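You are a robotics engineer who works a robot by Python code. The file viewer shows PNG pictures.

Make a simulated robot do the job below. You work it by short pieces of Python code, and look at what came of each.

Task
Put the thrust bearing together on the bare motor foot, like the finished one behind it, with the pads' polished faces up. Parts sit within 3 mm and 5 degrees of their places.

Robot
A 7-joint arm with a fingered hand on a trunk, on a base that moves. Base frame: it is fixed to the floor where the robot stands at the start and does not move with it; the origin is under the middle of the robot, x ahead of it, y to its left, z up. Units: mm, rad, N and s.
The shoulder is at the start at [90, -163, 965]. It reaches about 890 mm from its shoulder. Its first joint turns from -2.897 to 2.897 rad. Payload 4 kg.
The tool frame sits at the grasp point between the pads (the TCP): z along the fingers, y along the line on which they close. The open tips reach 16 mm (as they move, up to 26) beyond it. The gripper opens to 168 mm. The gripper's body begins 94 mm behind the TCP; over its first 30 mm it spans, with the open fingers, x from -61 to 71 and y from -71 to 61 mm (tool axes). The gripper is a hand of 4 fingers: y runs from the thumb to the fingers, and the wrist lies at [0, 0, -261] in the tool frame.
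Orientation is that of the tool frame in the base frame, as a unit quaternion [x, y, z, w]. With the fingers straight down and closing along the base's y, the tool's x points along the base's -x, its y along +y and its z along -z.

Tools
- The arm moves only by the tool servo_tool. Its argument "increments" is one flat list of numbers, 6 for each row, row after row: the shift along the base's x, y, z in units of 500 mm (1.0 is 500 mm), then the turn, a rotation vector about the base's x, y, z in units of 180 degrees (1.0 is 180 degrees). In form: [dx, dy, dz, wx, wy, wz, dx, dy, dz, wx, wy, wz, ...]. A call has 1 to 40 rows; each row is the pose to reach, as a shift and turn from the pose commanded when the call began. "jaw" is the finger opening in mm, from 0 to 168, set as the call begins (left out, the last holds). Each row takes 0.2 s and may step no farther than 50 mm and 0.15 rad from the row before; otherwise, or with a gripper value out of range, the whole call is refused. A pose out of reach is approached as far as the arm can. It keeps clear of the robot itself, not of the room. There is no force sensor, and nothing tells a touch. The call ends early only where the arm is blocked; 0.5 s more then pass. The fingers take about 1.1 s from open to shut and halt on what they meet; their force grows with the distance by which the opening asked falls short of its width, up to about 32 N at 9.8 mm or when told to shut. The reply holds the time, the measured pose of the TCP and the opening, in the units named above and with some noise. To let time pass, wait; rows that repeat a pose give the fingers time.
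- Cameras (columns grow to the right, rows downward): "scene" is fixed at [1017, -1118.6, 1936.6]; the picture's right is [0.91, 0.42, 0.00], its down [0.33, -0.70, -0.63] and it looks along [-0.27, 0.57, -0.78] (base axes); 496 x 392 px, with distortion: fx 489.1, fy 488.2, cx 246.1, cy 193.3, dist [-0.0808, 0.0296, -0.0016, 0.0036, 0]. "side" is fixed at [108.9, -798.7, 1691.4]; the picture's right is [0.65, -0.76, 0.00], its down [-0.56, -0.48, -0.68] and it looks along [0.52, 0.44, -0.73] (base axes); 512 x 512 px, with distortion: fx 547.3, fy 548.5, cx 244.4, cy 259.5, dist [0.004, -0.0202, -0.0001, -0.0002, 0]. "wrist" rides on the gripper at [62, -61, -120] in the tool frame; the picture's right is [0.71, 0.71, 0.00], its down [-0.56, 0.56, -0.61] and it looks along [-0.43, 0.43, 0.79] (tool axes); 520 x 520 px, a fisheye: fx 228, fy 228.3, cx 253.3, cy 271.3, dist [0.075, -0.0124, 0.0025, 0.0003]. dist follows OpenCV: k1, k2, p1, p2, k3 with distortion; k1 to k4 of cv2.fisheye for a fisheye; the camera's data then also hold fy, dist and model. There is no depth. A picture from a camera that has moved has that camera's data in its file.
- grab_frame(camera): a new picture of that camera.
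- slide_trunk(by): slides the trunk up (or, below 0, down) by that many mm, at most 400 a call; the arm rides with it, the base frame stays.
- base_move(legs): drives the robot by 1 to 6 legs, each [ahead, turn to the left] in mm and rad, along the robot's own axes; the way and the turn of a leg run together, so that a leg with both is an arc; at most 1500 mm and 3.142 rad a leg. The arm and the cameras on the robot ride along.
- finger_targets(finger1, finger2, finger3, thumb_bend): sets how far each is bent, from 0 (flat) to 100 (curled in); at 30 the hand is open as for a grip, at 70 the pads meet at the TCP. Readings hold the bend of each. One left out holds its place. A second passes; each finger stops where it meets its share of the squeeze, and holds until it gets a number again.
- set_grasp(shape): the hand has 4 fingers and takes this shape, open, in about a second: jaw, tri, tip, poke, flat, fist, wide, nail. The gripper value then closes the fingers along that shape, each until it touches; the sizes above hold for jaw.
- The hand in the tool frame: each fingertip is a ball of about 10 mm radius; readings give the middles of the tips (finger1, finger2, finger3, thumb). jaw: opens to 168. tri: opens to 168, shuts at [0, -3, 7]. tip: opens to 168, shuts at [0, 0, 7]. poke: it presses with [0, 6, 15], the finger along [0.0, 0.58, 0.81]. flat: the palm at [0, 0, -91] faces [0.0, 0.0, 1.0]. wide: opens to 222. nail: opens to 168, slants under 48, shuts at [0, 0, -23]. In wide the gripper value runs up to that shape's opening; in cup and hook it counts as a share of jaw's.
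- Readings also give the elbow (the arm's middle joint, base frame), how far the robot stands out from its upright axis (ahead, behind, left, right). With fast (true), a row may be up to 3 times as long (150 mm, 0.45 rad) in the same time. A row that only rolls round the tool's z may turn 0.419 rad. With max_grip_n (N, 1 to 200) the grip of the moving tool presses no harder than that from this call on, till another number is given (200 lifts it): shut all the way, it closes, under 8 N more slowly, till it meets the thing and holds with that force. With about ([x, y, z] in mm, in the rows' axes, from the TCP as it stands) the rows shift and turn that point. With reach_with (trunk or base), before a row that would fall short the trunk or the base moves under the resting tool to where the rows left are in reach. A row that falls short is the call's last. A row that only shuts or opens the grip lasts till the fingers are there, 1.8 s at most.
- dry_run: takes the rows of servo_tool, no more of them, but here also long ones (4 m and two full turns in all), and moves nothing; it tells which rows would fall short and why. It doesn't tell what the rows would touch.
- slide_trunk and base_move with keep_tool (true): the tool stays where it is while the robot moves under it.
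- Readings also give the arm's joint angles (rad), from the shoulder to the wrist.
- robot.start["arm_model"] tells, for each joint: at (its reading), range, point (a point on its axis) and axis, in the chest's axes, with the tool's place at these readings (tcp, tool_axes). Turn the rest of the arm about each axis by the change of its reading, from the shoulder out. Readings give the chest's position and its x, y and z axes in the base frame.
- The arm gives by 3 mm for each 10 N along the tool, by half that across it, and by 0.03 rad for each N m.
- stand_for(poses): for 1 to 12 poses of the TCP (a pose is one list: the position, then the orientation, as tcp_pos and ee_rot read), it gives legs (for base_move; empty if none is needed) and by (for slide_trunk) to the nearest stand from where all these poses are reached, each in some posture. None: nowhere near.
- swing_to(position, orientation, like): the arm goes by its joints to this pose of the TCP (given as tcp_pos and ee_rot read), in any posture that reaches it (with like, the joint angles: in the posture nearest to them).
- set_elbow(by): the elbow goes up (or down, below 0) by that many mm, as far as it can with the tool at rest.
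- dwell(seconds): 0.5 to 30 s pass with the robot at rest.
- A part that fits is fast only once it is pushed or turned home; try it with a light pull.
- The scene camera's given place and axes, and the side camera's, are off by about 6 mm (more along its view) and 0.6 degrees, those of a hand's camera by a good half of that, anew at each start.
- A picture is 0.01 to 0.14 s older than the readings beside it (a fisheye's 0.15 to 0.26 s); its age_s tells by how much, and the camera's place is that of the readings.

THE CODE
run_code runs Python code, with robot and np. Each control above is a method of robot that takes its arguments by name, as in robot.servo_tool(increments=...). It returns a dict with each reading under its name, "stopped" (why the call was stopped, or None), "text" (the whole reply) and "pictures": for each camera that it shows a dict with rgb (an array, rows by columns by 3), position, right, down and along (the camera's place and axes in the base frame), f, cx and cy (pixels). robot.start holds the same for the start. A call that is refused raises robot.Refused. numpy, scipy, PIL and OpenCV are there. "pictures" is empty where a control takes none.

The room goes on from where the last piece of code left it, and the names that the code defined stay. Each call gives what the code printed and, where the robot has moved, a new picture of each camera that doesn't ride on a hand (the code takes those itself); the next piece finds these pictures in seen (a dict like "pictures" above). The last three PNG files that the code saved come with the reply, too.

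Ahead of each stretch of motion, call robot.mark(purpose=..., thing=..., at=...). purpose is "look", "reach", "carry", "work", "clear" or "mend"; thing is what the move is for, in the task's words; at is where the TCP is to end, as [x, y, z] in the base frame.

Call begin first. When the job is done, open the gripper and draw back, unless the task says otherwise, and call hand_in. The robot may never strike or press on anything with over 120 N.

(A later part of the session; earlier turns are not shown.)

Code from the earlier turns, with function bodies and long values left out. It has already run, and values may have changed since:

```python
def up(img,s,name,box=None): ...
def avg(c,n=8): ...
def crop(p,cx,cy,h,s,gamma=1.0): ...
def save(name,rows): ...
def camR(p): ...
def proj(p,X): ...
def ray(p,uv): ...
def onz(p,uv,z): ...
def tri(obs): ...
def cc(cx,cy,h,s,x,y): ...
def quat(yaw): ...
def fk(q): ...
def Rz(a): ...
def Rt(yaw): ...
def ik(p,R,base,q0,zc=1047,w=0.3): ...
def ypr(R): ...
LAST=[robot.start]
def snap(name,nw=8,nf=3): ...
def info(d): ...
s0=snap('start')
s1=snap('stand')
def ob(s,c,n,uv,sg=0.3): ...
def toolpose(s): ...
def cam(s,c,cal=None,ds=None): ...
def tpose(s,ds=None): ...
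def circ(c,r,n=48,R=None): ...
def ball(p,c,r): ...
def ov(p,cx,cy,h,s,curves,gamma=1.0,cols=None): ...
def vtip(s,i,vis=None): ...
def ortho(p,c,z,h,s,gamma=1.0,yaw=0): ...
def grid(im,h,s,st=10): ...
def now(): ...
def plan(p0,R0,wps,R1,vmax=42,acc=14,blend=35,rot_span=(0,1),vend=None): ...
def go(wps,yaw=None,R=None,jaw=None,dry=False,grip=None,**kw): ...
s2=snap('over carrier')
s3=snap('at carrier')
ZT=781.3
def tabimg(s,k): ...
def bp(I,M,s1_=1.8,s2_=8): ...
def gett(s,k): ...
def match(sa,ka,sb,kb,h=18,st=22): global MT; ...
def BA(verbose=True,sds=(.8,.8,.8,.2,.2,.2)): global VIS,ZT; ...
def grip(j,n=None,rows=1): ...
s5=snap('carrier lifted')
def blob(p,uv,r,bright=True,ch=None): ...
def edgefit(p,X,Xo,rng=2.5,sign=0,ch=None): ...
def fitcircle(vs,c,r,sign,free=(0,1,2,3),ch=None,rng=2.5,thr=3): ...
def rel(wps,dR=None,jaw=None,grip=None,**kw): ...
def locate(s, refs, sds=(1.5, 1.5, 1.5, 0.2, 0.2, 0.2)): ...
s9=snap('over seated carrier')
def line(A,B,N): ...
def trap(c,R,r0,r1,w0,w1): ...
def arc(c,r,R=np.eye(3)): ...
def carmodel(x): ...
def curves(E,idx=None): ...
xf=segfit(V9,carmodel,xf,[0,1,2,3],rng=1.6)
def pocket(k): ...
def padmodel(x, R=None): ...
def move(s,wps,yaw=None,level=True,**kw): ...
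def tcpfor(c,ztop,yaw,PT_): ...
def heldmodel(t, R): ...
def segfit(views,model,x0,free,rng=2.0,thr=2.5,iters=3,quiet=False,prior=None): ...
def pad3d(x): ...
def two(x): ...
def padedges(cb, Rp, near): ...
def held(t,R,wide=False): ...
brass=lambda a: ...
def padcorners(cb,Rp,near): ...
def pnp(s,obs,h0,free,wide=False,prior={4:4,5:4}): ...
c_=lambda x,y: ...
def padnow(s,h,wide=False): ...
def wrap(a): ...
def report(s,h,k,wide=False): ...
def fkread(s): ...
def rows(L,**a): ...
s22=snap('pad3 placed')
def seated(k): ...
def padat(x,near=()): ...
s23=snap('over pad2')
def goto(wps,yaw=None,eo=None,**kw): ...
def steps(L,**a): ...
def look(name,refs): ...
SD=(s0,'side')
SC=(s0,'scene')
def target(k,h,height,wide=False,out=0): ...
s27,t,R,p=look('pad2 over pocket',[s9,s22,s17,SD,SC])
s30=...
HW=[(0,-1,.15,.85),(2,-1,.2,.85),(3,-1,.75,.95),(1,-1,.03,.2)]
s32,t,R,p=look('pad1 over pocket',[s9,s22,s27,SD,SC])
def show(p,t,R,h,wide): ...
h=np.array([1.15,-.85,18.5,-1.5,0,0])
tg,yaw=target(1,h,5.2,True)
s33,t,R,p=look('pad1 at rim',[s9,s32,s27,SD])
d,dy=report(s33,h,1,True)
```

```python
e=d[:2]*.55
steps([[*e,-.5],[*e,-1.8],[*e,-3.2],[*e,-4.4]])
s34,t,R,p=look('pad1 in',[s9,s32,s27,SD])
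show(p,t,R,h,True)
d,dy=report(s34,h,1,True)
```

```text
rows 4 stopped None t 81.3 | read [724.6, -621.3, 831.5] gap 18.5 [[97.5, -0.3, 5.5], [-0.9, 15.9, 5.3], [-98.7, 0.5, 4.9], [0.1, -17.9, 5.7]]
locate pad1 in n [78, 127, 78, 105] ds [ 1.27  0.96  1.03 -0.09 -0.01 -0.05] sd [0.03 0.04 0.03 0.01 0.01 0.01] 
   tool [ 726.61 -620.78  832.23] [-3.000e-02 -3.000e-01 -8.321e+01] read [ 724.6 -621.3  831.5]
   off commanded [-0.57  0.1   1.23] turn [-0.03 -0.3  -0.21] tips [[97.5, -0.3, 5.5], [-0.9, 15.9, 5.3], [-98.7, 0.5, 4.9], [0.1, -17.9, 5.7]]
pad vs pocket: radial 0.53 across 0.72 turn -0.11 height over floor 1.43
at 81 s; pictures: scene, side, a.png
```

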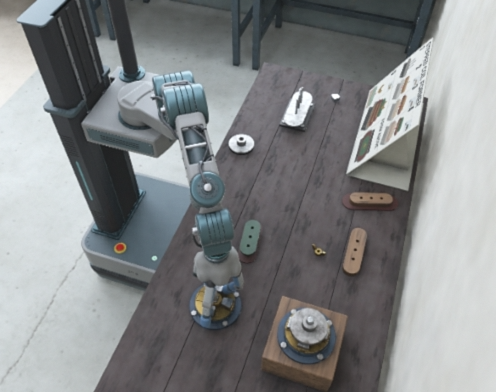

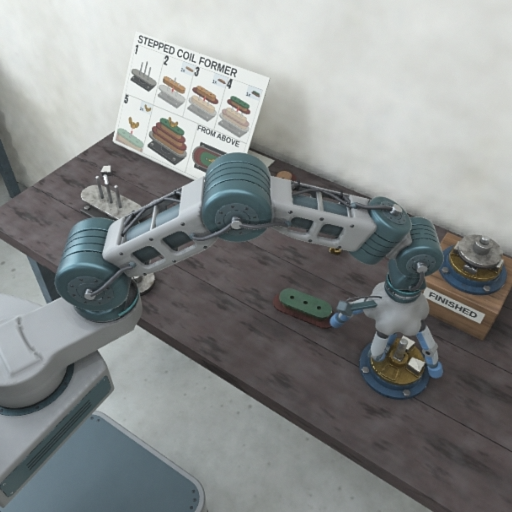

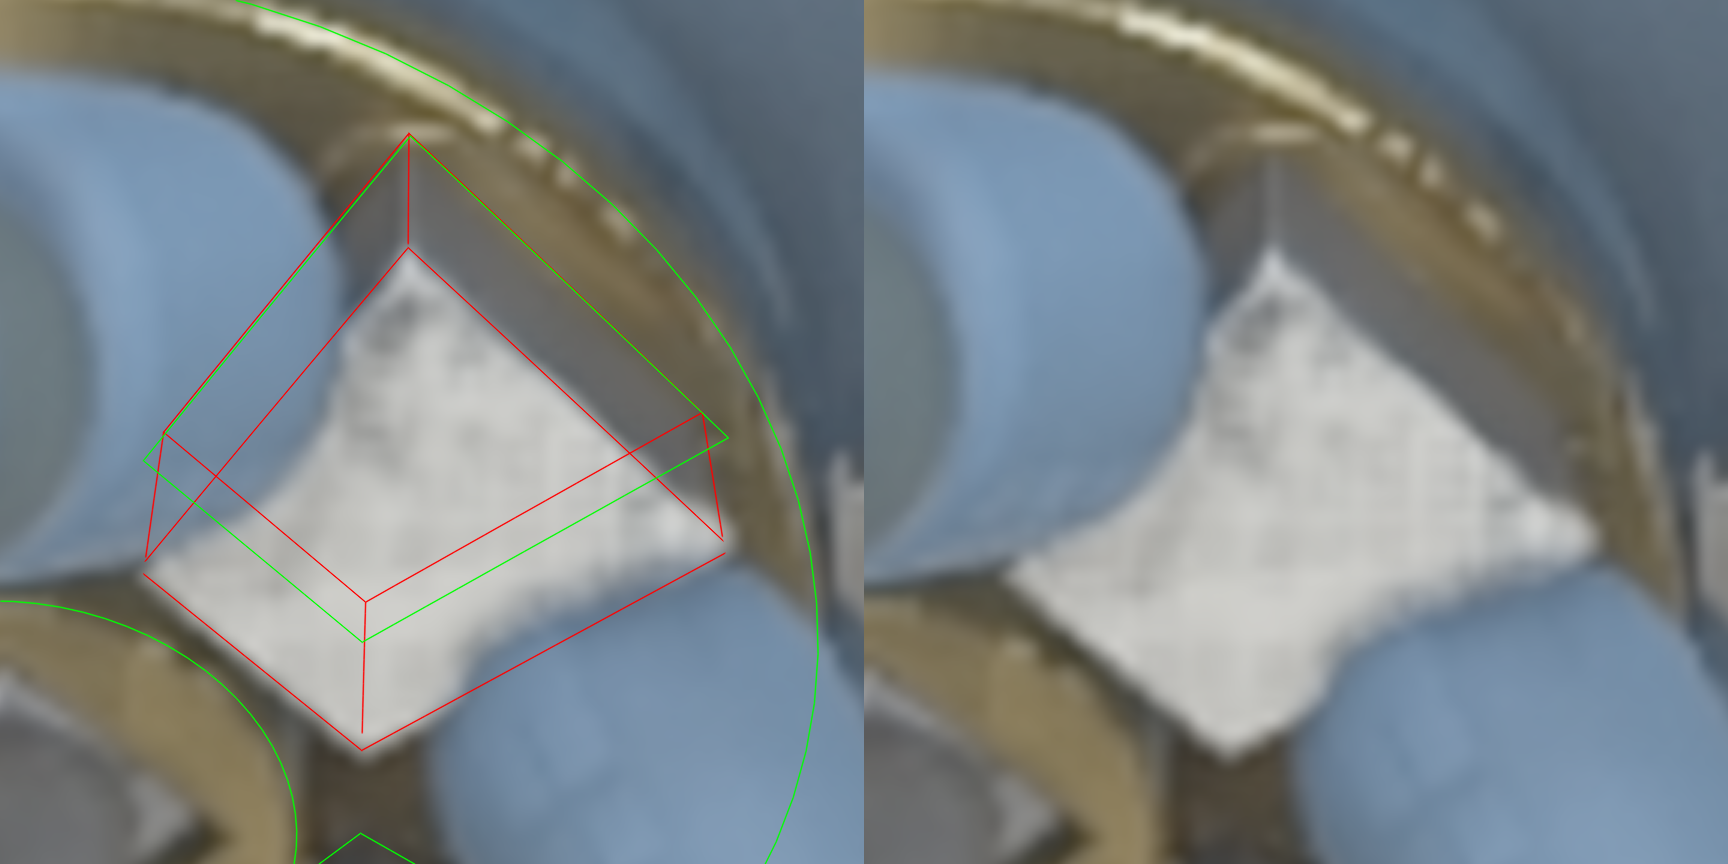

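```python
save('a.png',[[crop(s0['side'],112,195,40,8,.8),crop(s0['scene'],310,105,40,8,.8)],[crop(s0['wrist'],245,340,40,8,.8),crop(s2['wrist'],480,280,53.33,6,.8)]])
save('b.png',[[grid(ortho(cam(s0,k),[750,200],ZT,200,2,.8),200,2,50) for k in ('side','scene')]])
```

```text
Traceback (most recent call last):
  File "code58", line 2, in <module>
    save('a.png',[[crop(s0['side'],112,195,40,8,.8),crop(s0['scene'],310,105,40,8,.8)],[crop(s0['wrist'],245,340,40,8,.8),crop(s2['wrist'],480,280,53.33,6,.8)]])
    ~~~~^^^^^^^^^^^^^^^^^^^^^^^^^^^^^^^^^^^^^^^^^^^^^^^^^^^^^^^^^^^^^^^^^^^^^^^^^^^^^^^^^^^^^^^^^^^^^^^^^^^^^^^^^^^^^^^^^^^^^^^^^^^^^^^^^^^^^^^^^^^^^^^^^^^^^^^^^
  File "code2", line 19, in save
    Image.fromarray(np.vstack([np.hstack(r) for r in rows])).save(name)
                               ~~~~~~~~~^^^
ValueError: all the input array dimensions except for the concatenation axis must match exactly, but along dimension 0, the array at index 0 has size 640 and the array at index 1 has size 639
at 81 s; pictures: none, as the robot has not moved
```

```python
save('a.png',[[crop(s0['side'],112,195,40,8,.8),crop(s0['scene'],310,105,40,8,.8)],[crop(s0['wrist'],245,340,40,8,.8),crop(s2['wrist'],470,290,64,5,.8)]])
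save('b.png',[[grid(ortho(cam(s0,k),[750,200],ZT,200,2,.8),200,2,50) for k in ('side','scene')]])
```

```text
at 81 s; pictures: a.png, b.png
```

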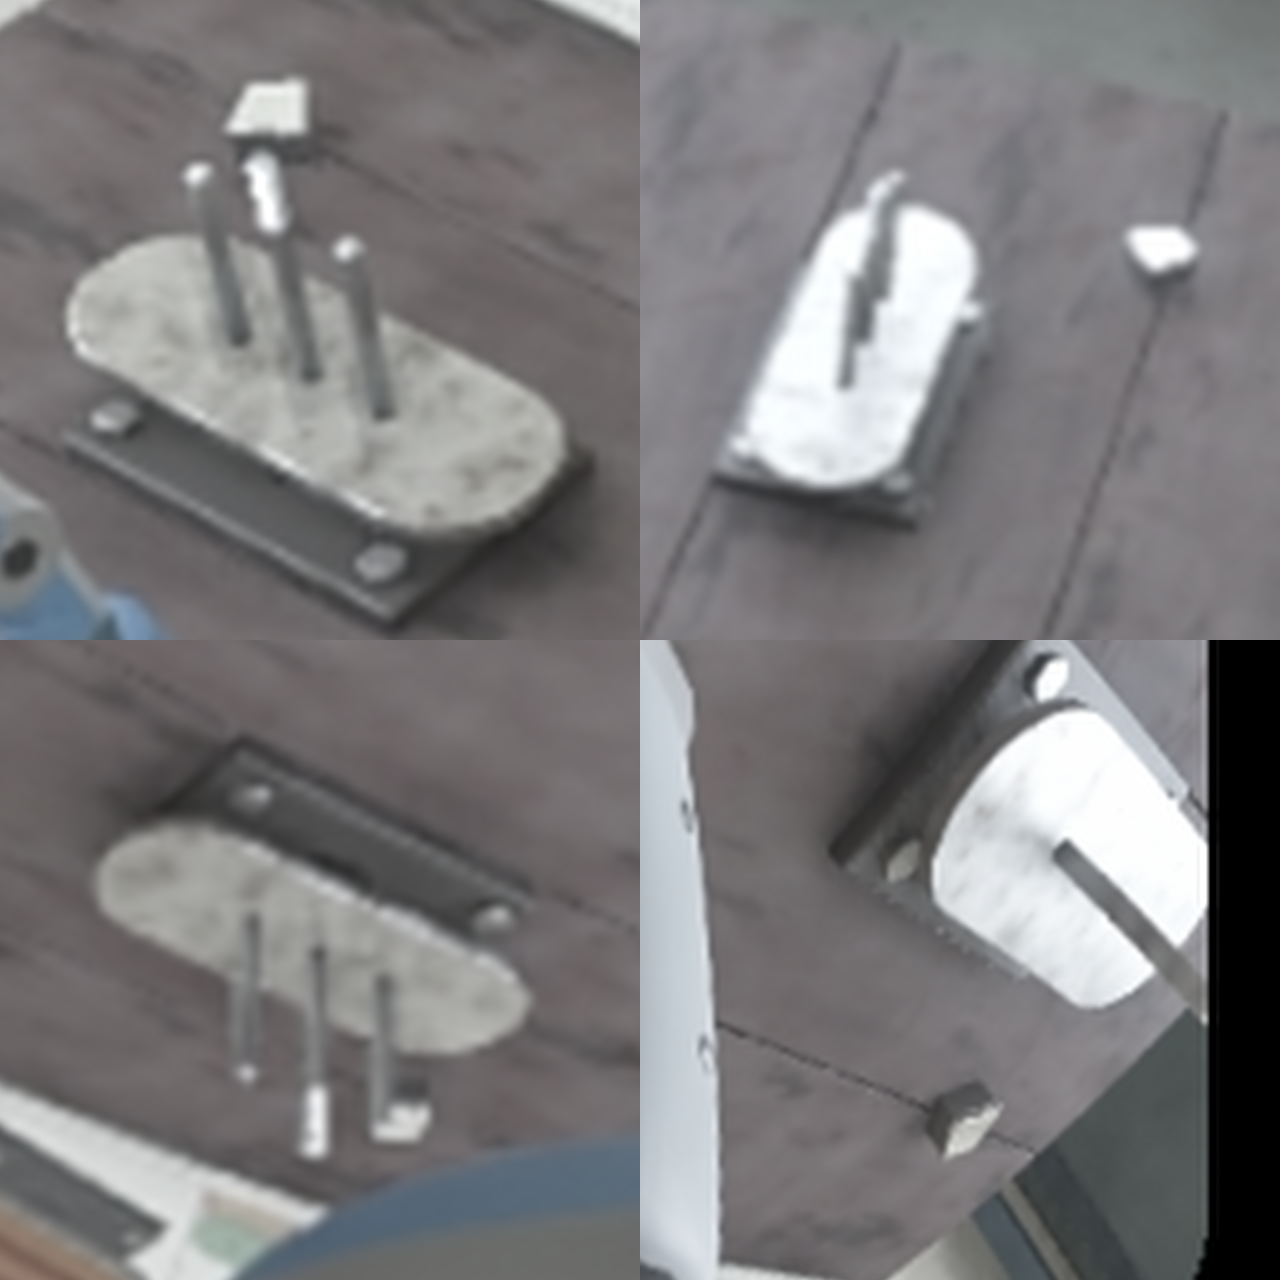

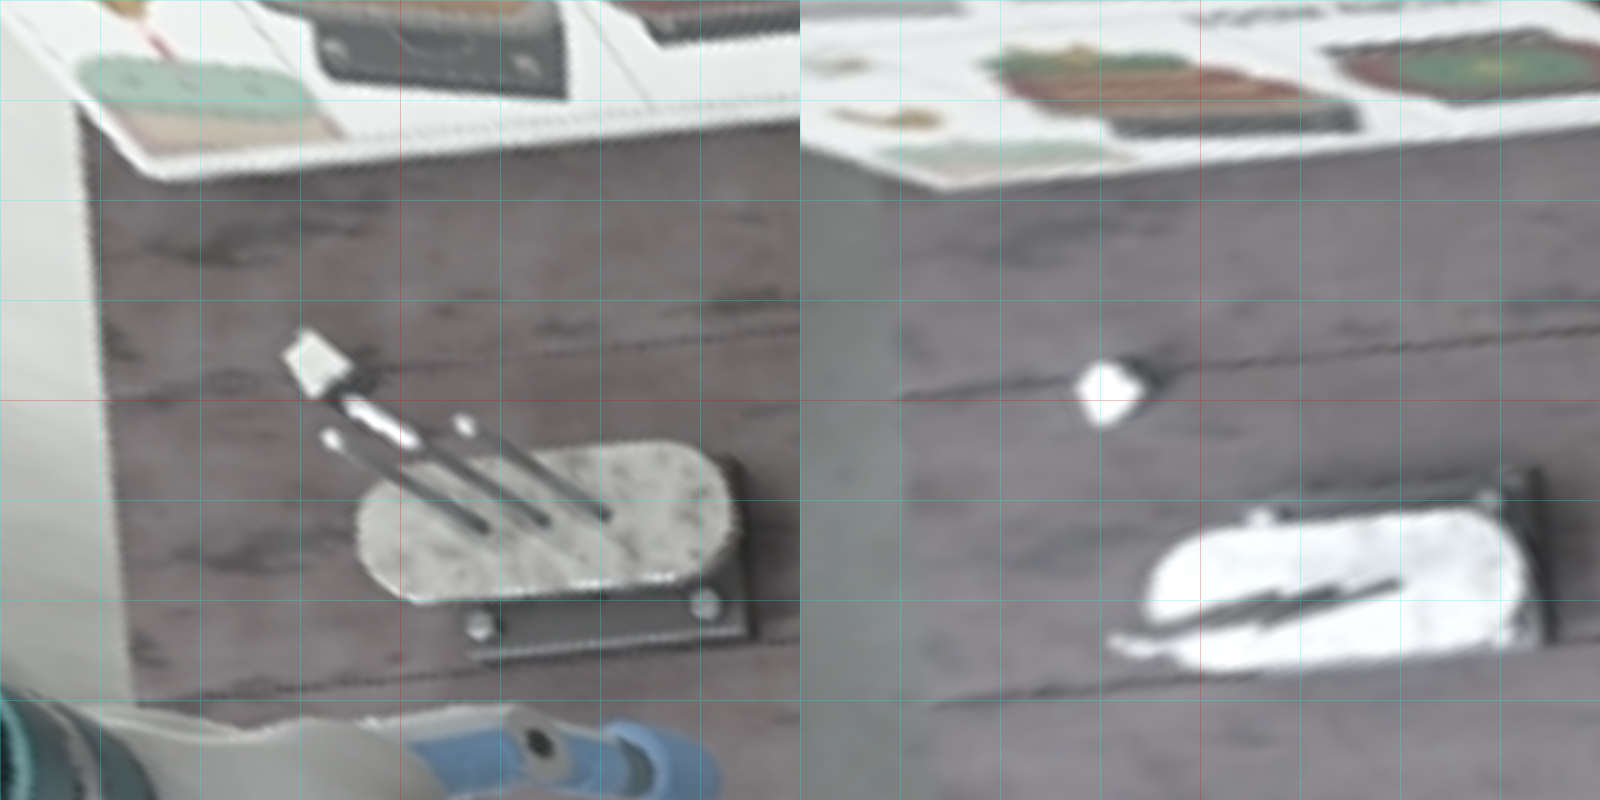

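```python
cs,cn,cw=cam(s0,'side'),cam(s0,'scene'),cam(s0,'wrist')
A=lambda x,y:cc(112,195,40,8,x,y);B_=lambda x,y:cc(310,105,40,8,x-640,y);C_=lambda x,y:cc(245,340,40,8,x,y-640)
for n,o in {'pin R base':[(cs,A(385,413)),(cn,B_(846,383)),(cw,C_(253,917))],'pin M base':[(cs,A(312,375)),(cn,B_(864,338)),(cw,C_(319,950))],'pin L base':[(cs,A(241,341)),(cn,B_(878,298)),(cw,C_(384,980))],
 'pin R top':[(cs,A(348,249)),(cw,C_(246,1074))],'pin M top':[(cs,A(260,163)),(cw,C_(314,1152))]}.items(): print(n,*[np.round(v,1) for v in tri(o)])
zp=tri([(cs,A(312,375)),(cn,B_(864,338)),(cw,C_(319,950))])[0][2]
print('plate',onz(cs,[A(68,320),A(100,265),A(170,237),A(240,245),A(85,358),A(540,405)],zp).round(0))
print('sign',onz(cs,[[112.5,141],[170,168],[234,196.5]],ZT).round(0))
print('sign top',tri([(cs,np.array([269,77.])),(cn,np.array([432,40.]))]))
```

```text
pin R base [669.8  63.4 817.7] [[-0.4 -0.1]
 [-0.1  0.5]
 [-0.   0.4]]
pin M base [666.8  92.7 818.2] [[-0.3 -0.2]
 [-0.1  0.4]
 [-0.   0.2]]
pin L base [662.9 121.  818.2] [[-0.3 -0.1]
 [ 0.  -0. ]
 [-0.2 -0.2]]
pin R top [671.   65.  879.3] [[-0.1 -0.2]
 [-0.1 -0.2]]
pin M top [664.8  90.6 901. ] [[-0.2 -0.2]
 [-0.1 -0.2]]
plate [[635. 167. 818.]
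 [658. 181. 818.]
 [680. 175. 818.]
 [692. 155. 818.]
 [627. 149. 818.]
 [703.  30. 818.]]
sign [[862. 325. 782.]
 [882. 115. 782.]
 [906. -92. 782.]]
sign top (array([ 994.18401243,  -82.17351532, 1178.97035264]), [array([-12.43, -48.25]), array([-21.26,  38.44])])
at 81 s; pictures: none, as the robot has not moved
```

```python
robot.mark(purpose='clear',thing='third pad of the thrust bearing',at=[727,-615,912])
steps([[0,0,-.8],[0,0,-.8],[0,0,3],[0,0,16],[0,1,38],[0,3,62],[0,5,76],[0,6,80]],jaw=36)
robot.mark(purpose='reach',thing='fourth pad of the thrust bearing',at=[759,226,800])
r=robot.set_grasp(shape='tri');LAST[0]=r
s35,t,R,p=look('three placed',[s9,s32,s27,SD]);info(s35)
cv=sum([curves(padat(seated(k)),range(4)) for k in (0,1,3)],[])
save('a.png',[[ov(p,232,215,60,7,cv+curves(carmodel(xf)),.7,[(255,0,0)]*12+[(0,255,0)]*18),crop(p,232,215,60,7,.7)]])
```

```text
rows 8 stopped None t 83.8 | read [726.8, -613.7, 912.1] gap 36.1 [[123.9, 0.4, -13.2], [-0.4, 27.3, 6.2], [-123.7, 0.2, -12.3], [0.0, -27.1, 7.0]]
locate three placed n [74, 67, 43, 120] ds [ 0.76  2.7  -0.73 -0.14 -0.1  -0.01] sd [0.09 0.07 0.06 0.02 0.03 0.01] 
   tool [ 728.57 -613.66  910.49] [-8.000e-02 -3.200e-01 -8.323e+01] read [ 726.8 -613.7  911.6]
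   off commanded [ 1.39  1.21 -0.51] turn [-0.08 -0.32 -0.23] tips [[94.2, -0.2, 6.4], [-0.5, 91.3, 7.7], [-93.5, -0.7, 6.7], [0.2, -92.1, 6.5]]
three placed pos [ 726.8 -613.7  911.6] rpy [ -0.18  -0.31 -83.19] gap 167.0 cam in tool [  59.   -60.3 -119.7] 
 ft [[94.2, -0.2, 6.4], [-0.5, 91.3, 7.7], [-93.5, -0.7, 6.7], [0.2, -92.1, 6.5]] bend [30.0, 31.0, 30.0, 30.0] 
 q [0.375, 0.592, 0.744, 1.105, 0.014, 1.292, -0.984] base [184.8, -207.3, 0.113] chest [187.3, -206.1, 1047.5]
at 85 s; pictures: scene, side, a.png
```

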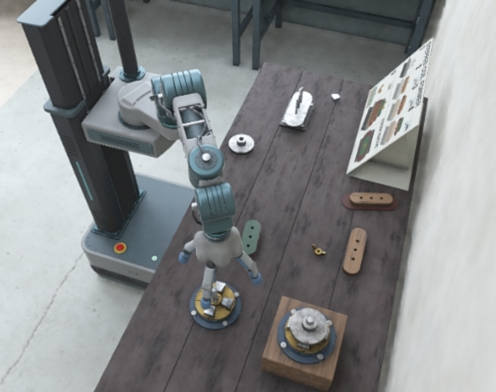

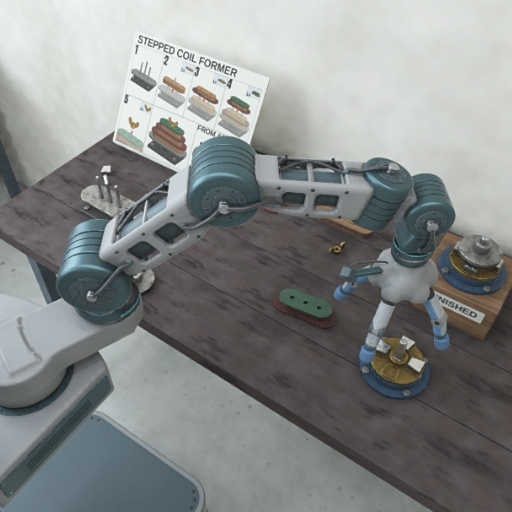

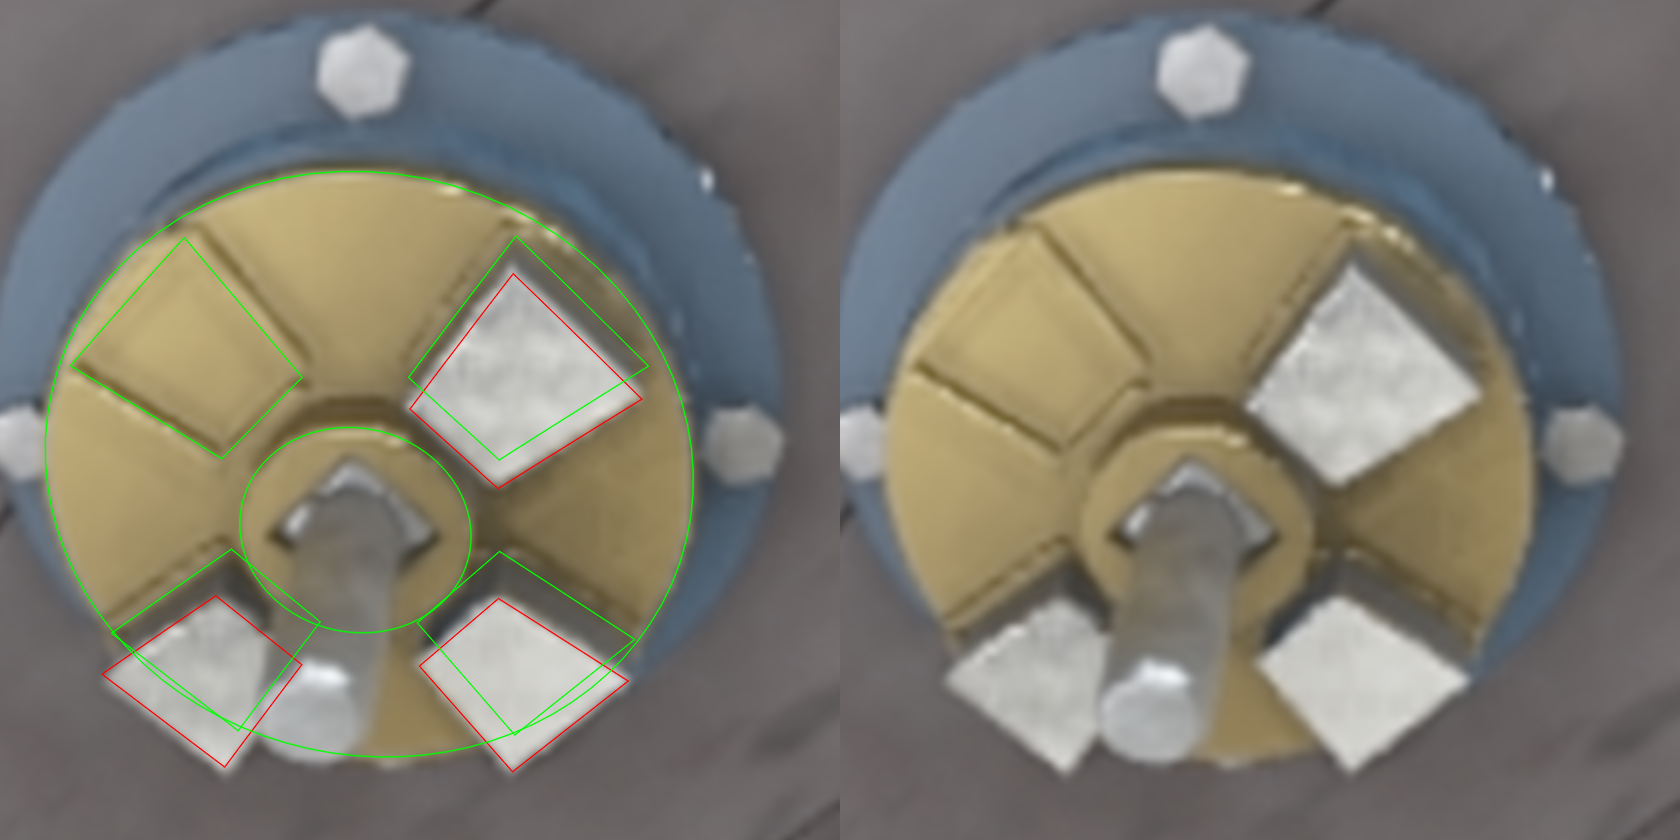

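```python
P4=np.array([758.3,225.7]);T4=-137.4
EO=np.array([0,0,.5])
r=goto([[762,P4[1],940],[*P4,842]],yaw=T4+90,jaw=46,vmax=45,acc=10,vend=4,blend=70,rot_span=(.05,.75))
if r:
    s36,t,R,p=look('over pad4',[(s0,'wrist'),SD,SC]);info(s36)
    up(s36['wrist']['rgb'],2,'w.png')
```

```text
rows 28 stopped None t 90.8 | read [756.4, 226.7, 843.2] gap 45.9
locate over pad4 n [48, 18] ds [-0.53 -2.06 -1.19 -0.12 -0.04 -0.03] sd [0.21 0.29 0.41 0.08 0.1  0.03] 
   tool [756.72 222.51 842.15] [ -0.1   -0.39 -47.62] read [756.4 226.7 843.2]
   off commanded [-1.58 -3.19  0.65] turn [-0.1  -0.39 -0.22] tips [[31.9, -0.2, 6.5], [0.2, 33.1, 7.2], [-32.6, 0.5, 6.1], [-0.7, -31.3, 6.5]]
over pad4 pos [756.4 226.7 843.2] rpy [ -0.07  -0.41 -47.75] gap 45.9 cam in tool [  59.4  -62.  -120.2] 
 ft [[31.9, -0.2, 6.5], [0.2, 33.1, 7.2], [-32.6, 0.5, 6.1], [-0.7, -31.3, 6.5]] bend [59.0, 59.0, 59.0, 59.0] 
 q [-0.768, 0.243, 0.887, 1.094, 0.012, 1.162, -0.112] base [184.8, -207.3, 0.113] chest [187.3, -205.8, 1047.6]
at 91 s; pictures: scene, side, w.png
```

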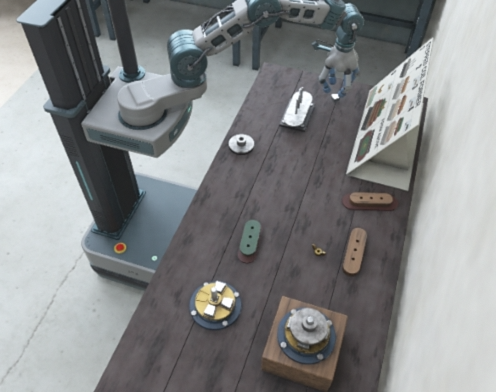

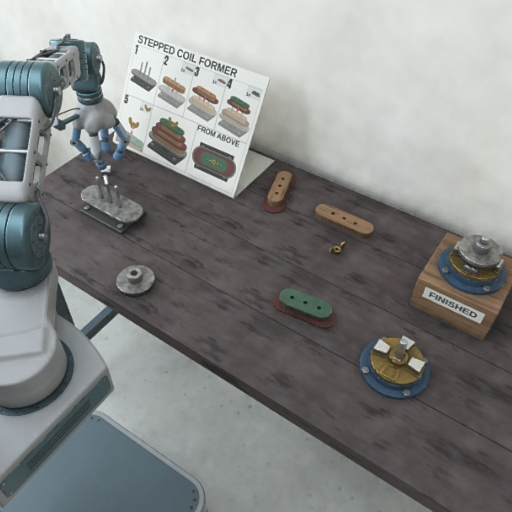

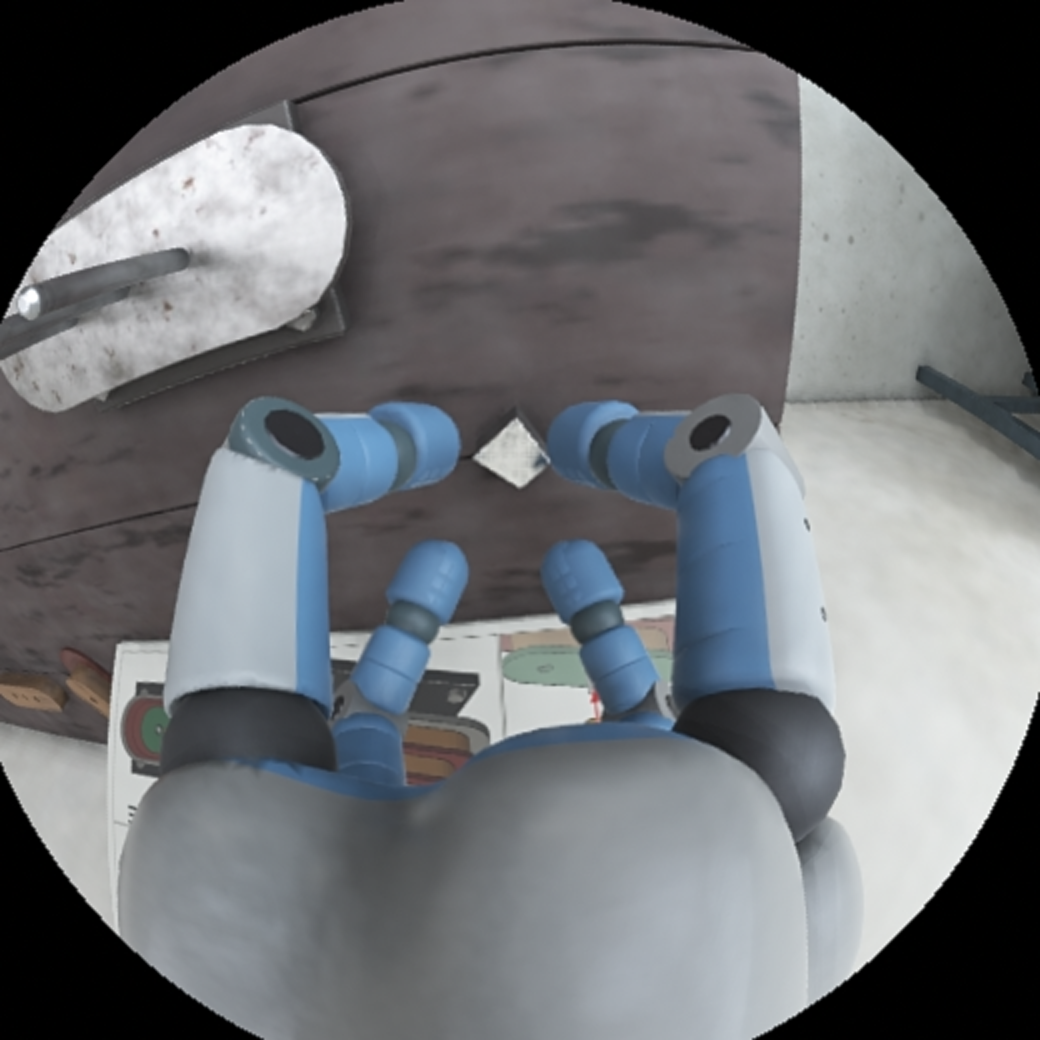

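```python
x=segfit([(p,[(0,-1,.15,.85),(1,-1,.15,.85),(2,-1,.15,.85),(3,-1,.15,.85)])],lambda x:padat(x,(0,3)),[757.5,225,ZT,T4],[0,1,3],rng=4,iters=5)
x_=segfit([(p,[(0,-1,.15,.85),(1,-1,.15,.85),(2,-1,.15,.85),(3,-1,.15,.85)])],lambda x:padat(x,(0,3)),x,[0,1,2,3],rng=2)
print('pad in tool',R.T@(x[:3]-t))
save('a.png',[[ov(p,257,226,30,12,curves(padat(x,(0,3)),range(8)),.7),crop(p,257,226,30,12,.7)]])
```

```text
fit [ 757.84  226.52  782.25 -138.22] res [(0, 20, 0.06), (1, 19, -0.12), (2, 13, 0.07), (3, 19, -0.12)]
fit [ 757.68  226.55  782.59 -138.22] res [(0, 20, 0.05), (1, 19, -0.1), (2, 13, 0.11), (3, 19, -0.04)]
pad in tool [ 2.61230846  3.6335402  59.87274214]
at 91 s; pictures: a.png
```

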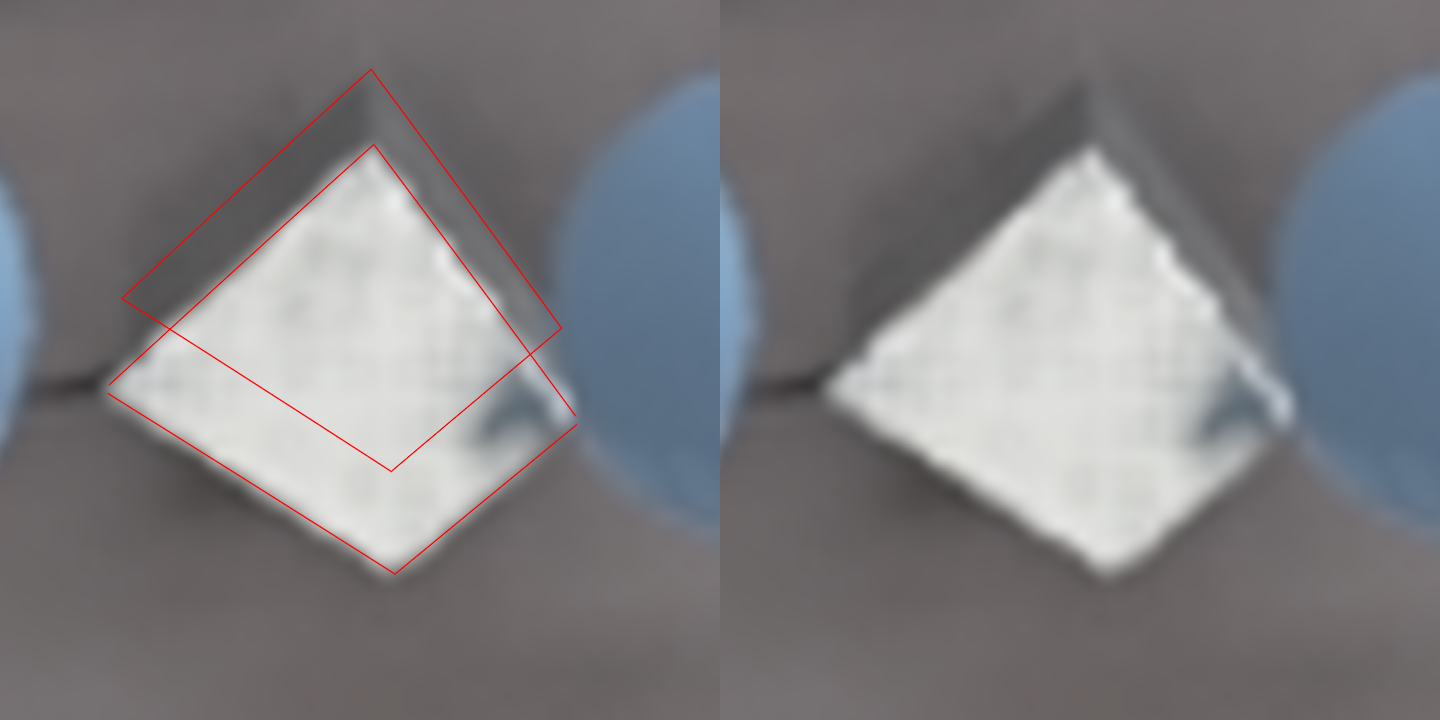

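```python
P4=x[:2].copy();T4=x[3]
EO=np.array([-1.3,-2.5,.6])
goto([[*P4,820],[*P4,800]],yaw=T4+180+.2,vmax=6,acc=3,vend=1.5,blend=8,rot_span=(0,.85))
s37,t,R,p=look('at pad4',[s36,SD,SC])
x=segfit([(p,[(0,-1,.15,.85),(1,-1,.15,.7),(2,-1,.15,.85),(3,-1,.15,.85)])],lambda x:padat(x,(0,1)),x,[0,1,3],rng=3)
print('pad in tool',R.T@(x[:3]-t))
save('a.png',[[ov(p,254,252,60,7,curves(padat(x,(0,1)),range(8)),.7)]])
```

```text
rows 16 stopped None t 94.2 | read [757.3, 228.9, 799.1] gap 45.9
locate at pad4 n [5] ds [ 0.15 -1.68  0.36 -0.02 -0.01 -0.02] sd [0.72 0.57 1.31 0.2  0.2  0.19] 
   tool [758.44 224.79 798.45] [-0.34  0.06 41.4 ] read [757.3 228.9 799.1]
   off commanded [-0.7  -4.23 -0.95] turn [-0.34  0.06 -0.57] tips [[31.9, -0.2, 6.5], [0.2, 33.1, 7.2], [-32.6, 0.5, 6.1], [-0.7, -31.3, 6.5]]
fit [ 759.14  225.04  782.25 -139.73] res [(0, 25, 0.61), (1, 18, 0.29), (2, 16, 0.31), (3, 24, 0.46)]
pad in tool [-0.70926747 -0.18842782 16.20542463]
at 94 s; pictures: scene, side, a.png
```

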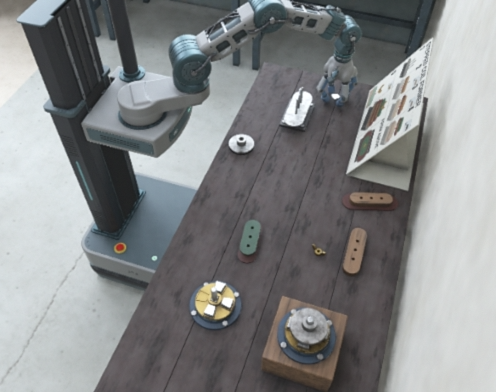

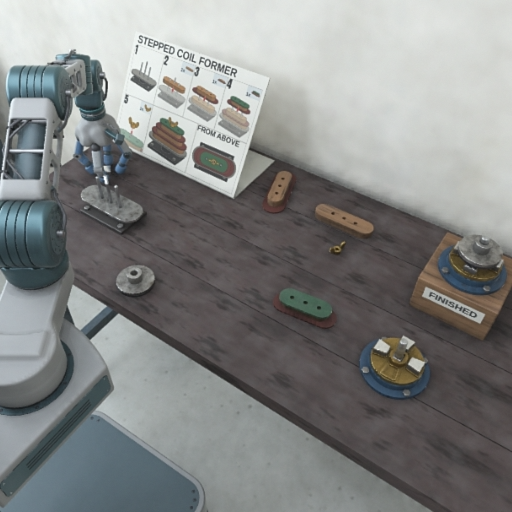

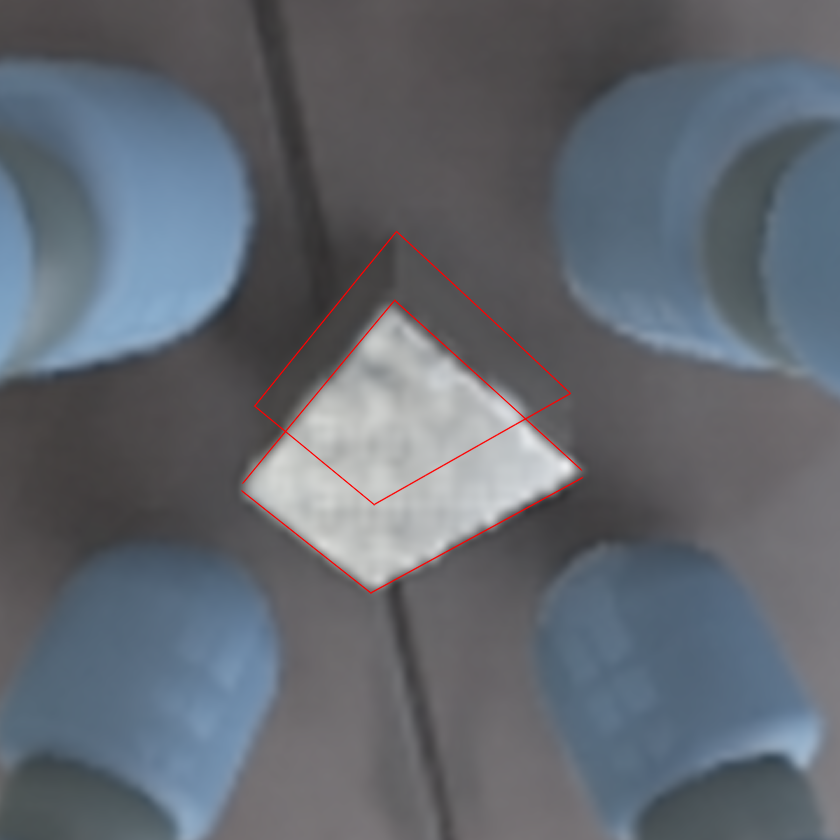

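```python
grip(0,12)
s38=snap('pad4 gripped')
save('a.png',[[crop(s37['wrist'],254,252,60,7,.7),crop(s38['wrist'],254,252,60,7,.7)]])
```

```text
grip None 96.0 [757.2, 228.9, 798.9] gap 18.4 [[19.2, 0.3, 5.6], [-0.2, 17.7, 5.9], [-18.4, 0.1, 6.3], [-0.5, -17.6, 5.8]] [66.0, 66.0, 66.0, 66.0]
at 96 s; pictures: scene, side, a.png
```

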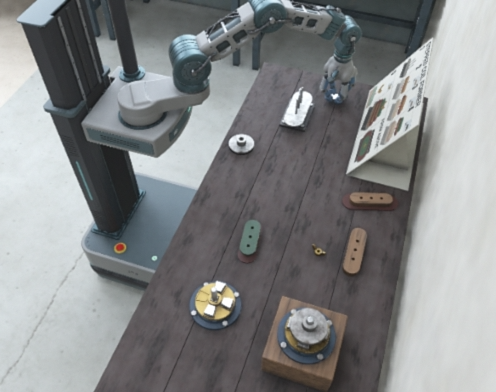

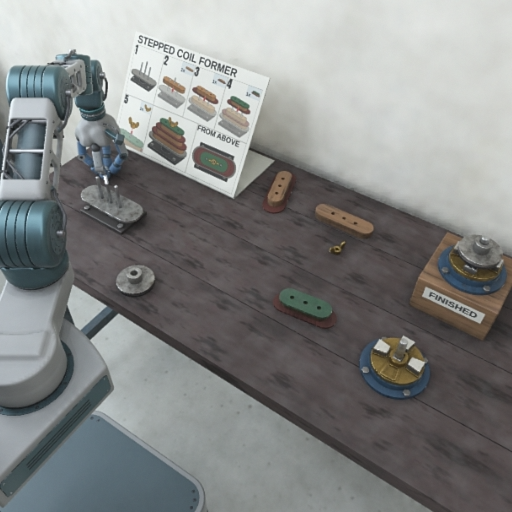

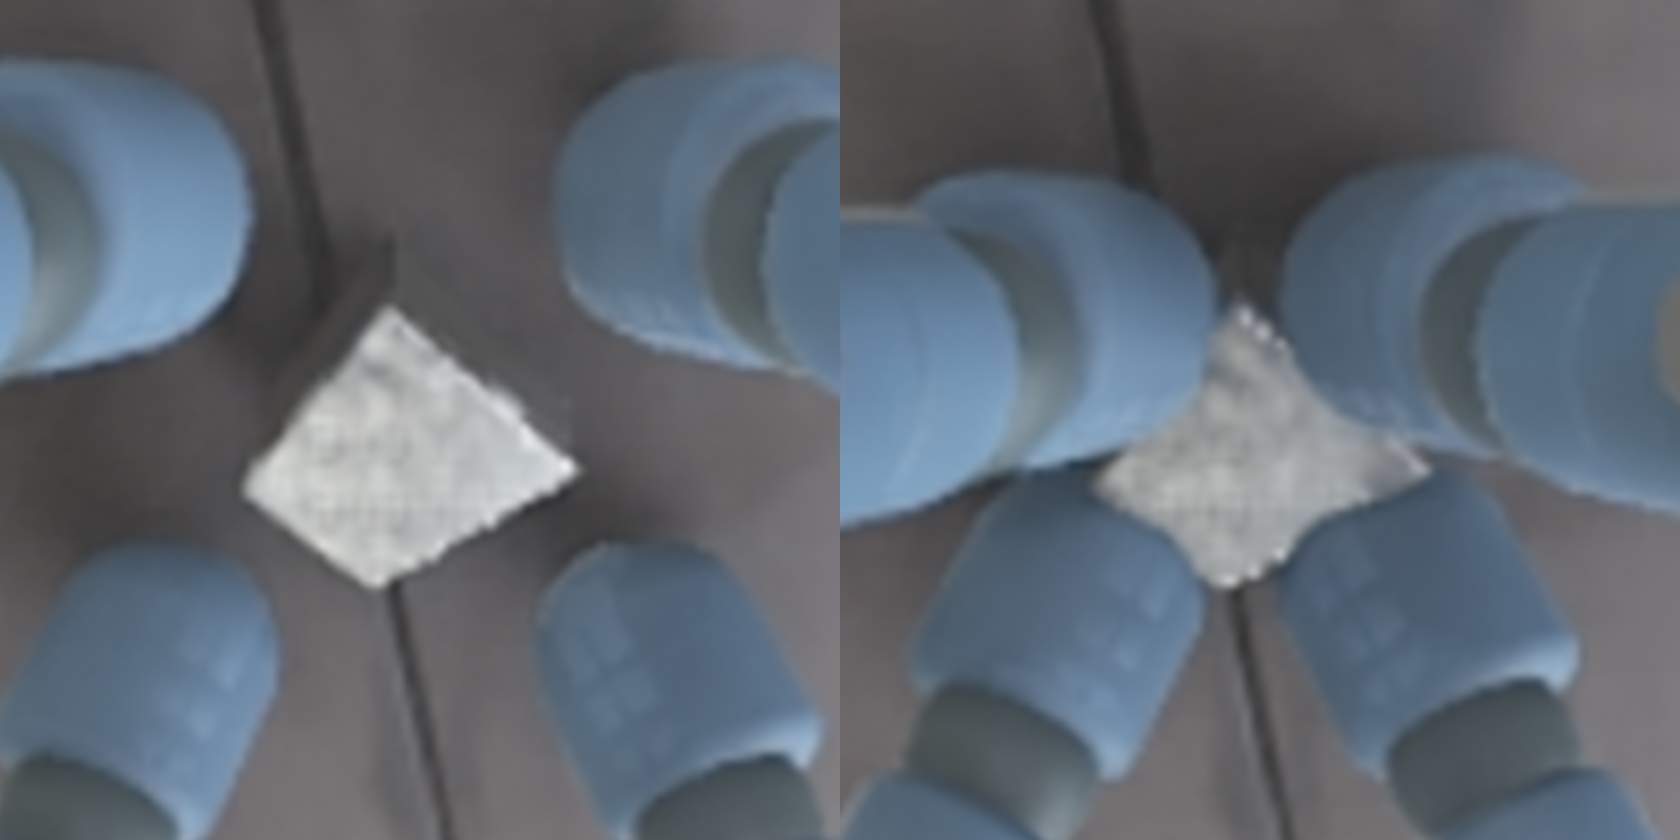

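```python
F=np.array([745.,-245.])
robot.mark(purpose='carry',thing='fourth pad of the thrust bearing',at=[745,-245,800])
EO=np.array([-.5,-.3,.2])
goto([[760,229,880],[782,110,885],[*F,865],[*F,800.3]],yaw=6.5,vmax=34,acc=6,vend=2,blend=[50,60,45],rot_span=(.15,.8))
s39,t,R,p=look('pad4 set down',[s2,s3,s5,s23,SD])
save('a.png',[[crop(s38['wrist'],254,252,60,7,.7),crop(s39['wrist'],254,252,60,7,.7)]])
```

```text
rows 28 stopped None t 101.9 | read [743.9, -243.3, 801.9] gap 18.4
locate pad4 set down n [40, 30, 39, 11, 47] ds [-0.15 -1.24 -0.06  0.   -0.05 -0.08] sd [0.04 0.06 0.06 0.04 0.03 0.02] 
   tool [ 744.45 -245.59  801.53] [-0.03  0.03  6.12] read [ 743.9 -243.3  801.9]
   off commanded [-1.05 -0.89  1.43] turn [-0.03  0.03 -0.38] tips [[19.2, 0.3, 5.6], [-0.2, 17.7, 5.9], [-18.4, 0.1, 6.3], [-0.5, -17.6, 5.8]]
at 102 s; pictures: scene, side, a.png
```

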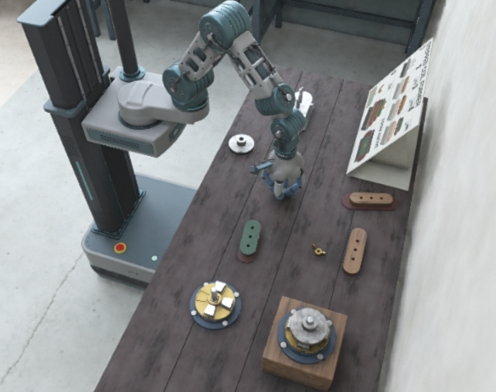

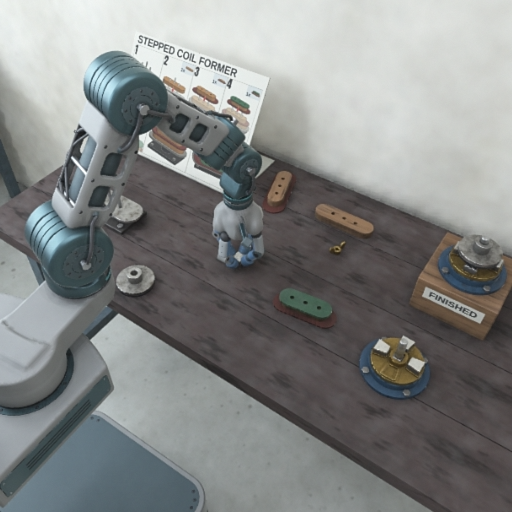

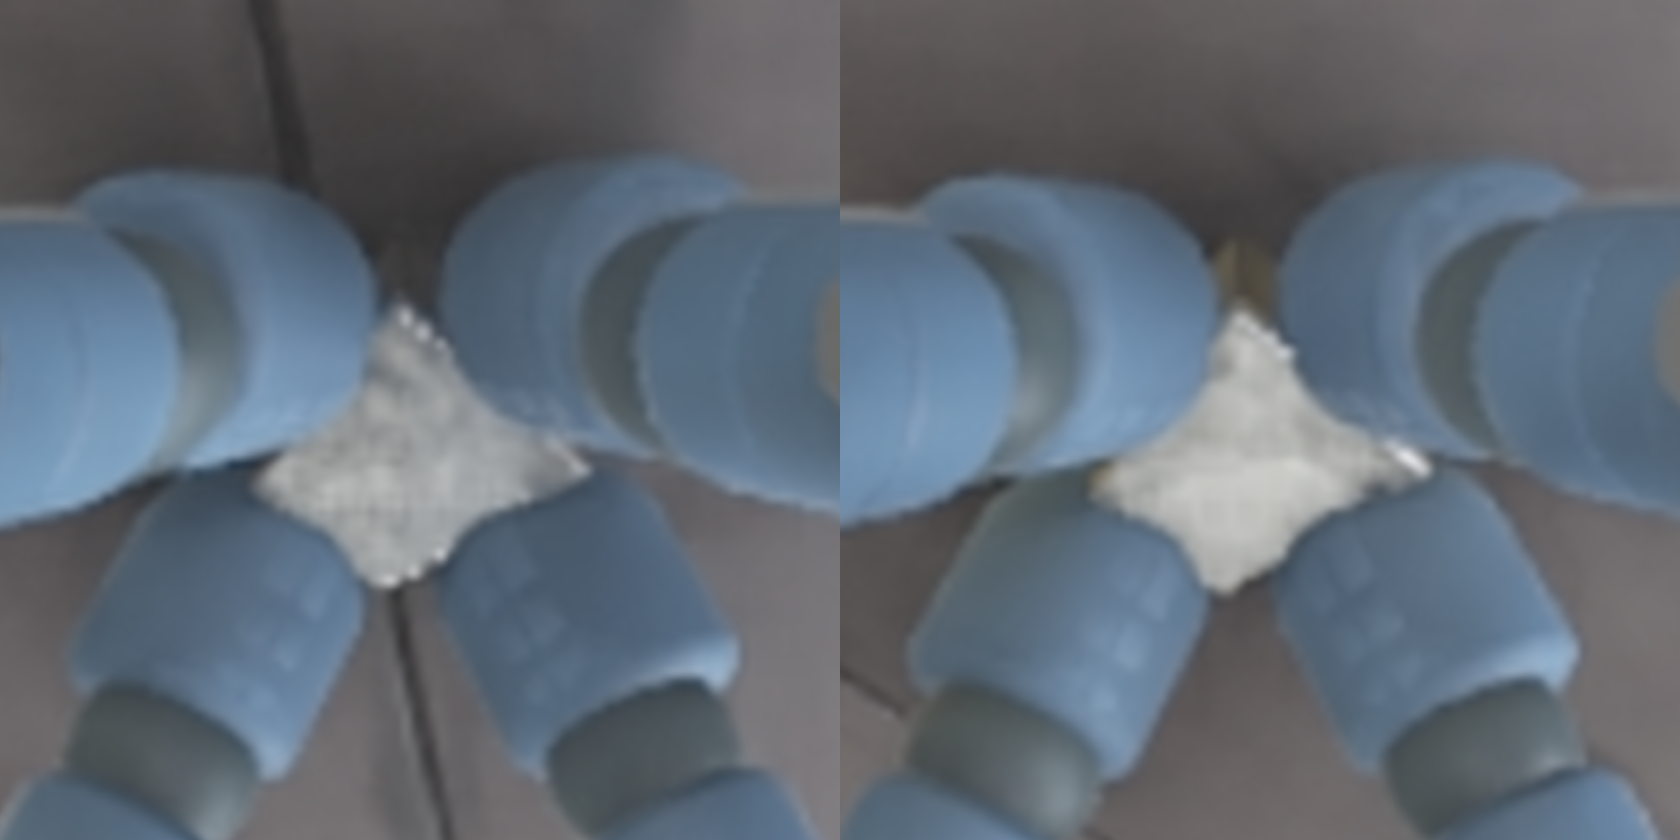

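```python
robot.mark(purpose='clear',thing='fourth pad of the thrust bearing',at=[745,-245,816])
steps([[0,0,-1.3]])
steps([[0,0,.3],[0,0,3],[0,0,10],[0,0,16]],jaw=60)
robot.mark(purpose='reach',thing='fourth pad of the thrust bearing',at=[745,-245,800])
r=robot.set_grasp(shape='tip');LAST[0]=r
s40,t,R,p=look('over pad4 again',[s2,s3,s39,s23,SD])
TW=[(0,-1,.15,.85),(1,-1,.15,.85),(2,-1,.15,.85),(3,-1,.15,.85)]
x=segfit([(p,TW)],lambda x:padat(x,(0,1)),[744.5,-245.5,ZT,185],[0,1,3],rng=3,iters=4);print('pad in tool',R.T@(x[:3]-t))
save('a.png',[[ov(p,254,240,40,9,curves(padat(x,(0,1)),range(8)),.7)]])
```

```text
rows 1 stopped None t 102.5 | read [744.6, -244.7, 800.4] gap 18.2 [[19.2, 0.3, 5.6], [-0.2, 17.7, 5.9], [-18.4, 0.1, 6.3], [-0.5, -17.6, 5.8]]
rows 4 stopped None t 104.5 | read [744.5, -244.1, 815.2] gap 61.6 [[40.3, 0.2, 5.7], [0.3, 39.4, 6.4], [-39.3, -0.3, 6.3], [0.5, -40.0, 5.4]]
locate over pad4 again n [31, 26, 41, 23, 45] ds [-0.35 -0.75  0.55  0.05  0.   -0.07] sd [0.05 0.06 0.05 0.03 0.03 0.02] 
   tool [ 744.91 -245.78  815.45] [-0.09 -0.04  6.14] read [ 744.  -244.3  815.4]
   off commanded [-0.59 -1.08  0.65] turn [-0.09 -0.04 -0.36] tips [[119.3, 0.8, -8.1], [0.2, 91.9, 7.5], [-116.0, 0.2, -6.6], [-0.2, -92.6, 6.6]]
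fit [ 744.74 -244.92  782.25  185.83] res [(0, 23, 0.03), (1, 22, 0.1), (2, 15, -0.01), (3, 22, 0.16)]
pad in tool [ 0.09519066  0.92071235 33.19672178]
at 105 s; pictures: scene, side, a.png
```

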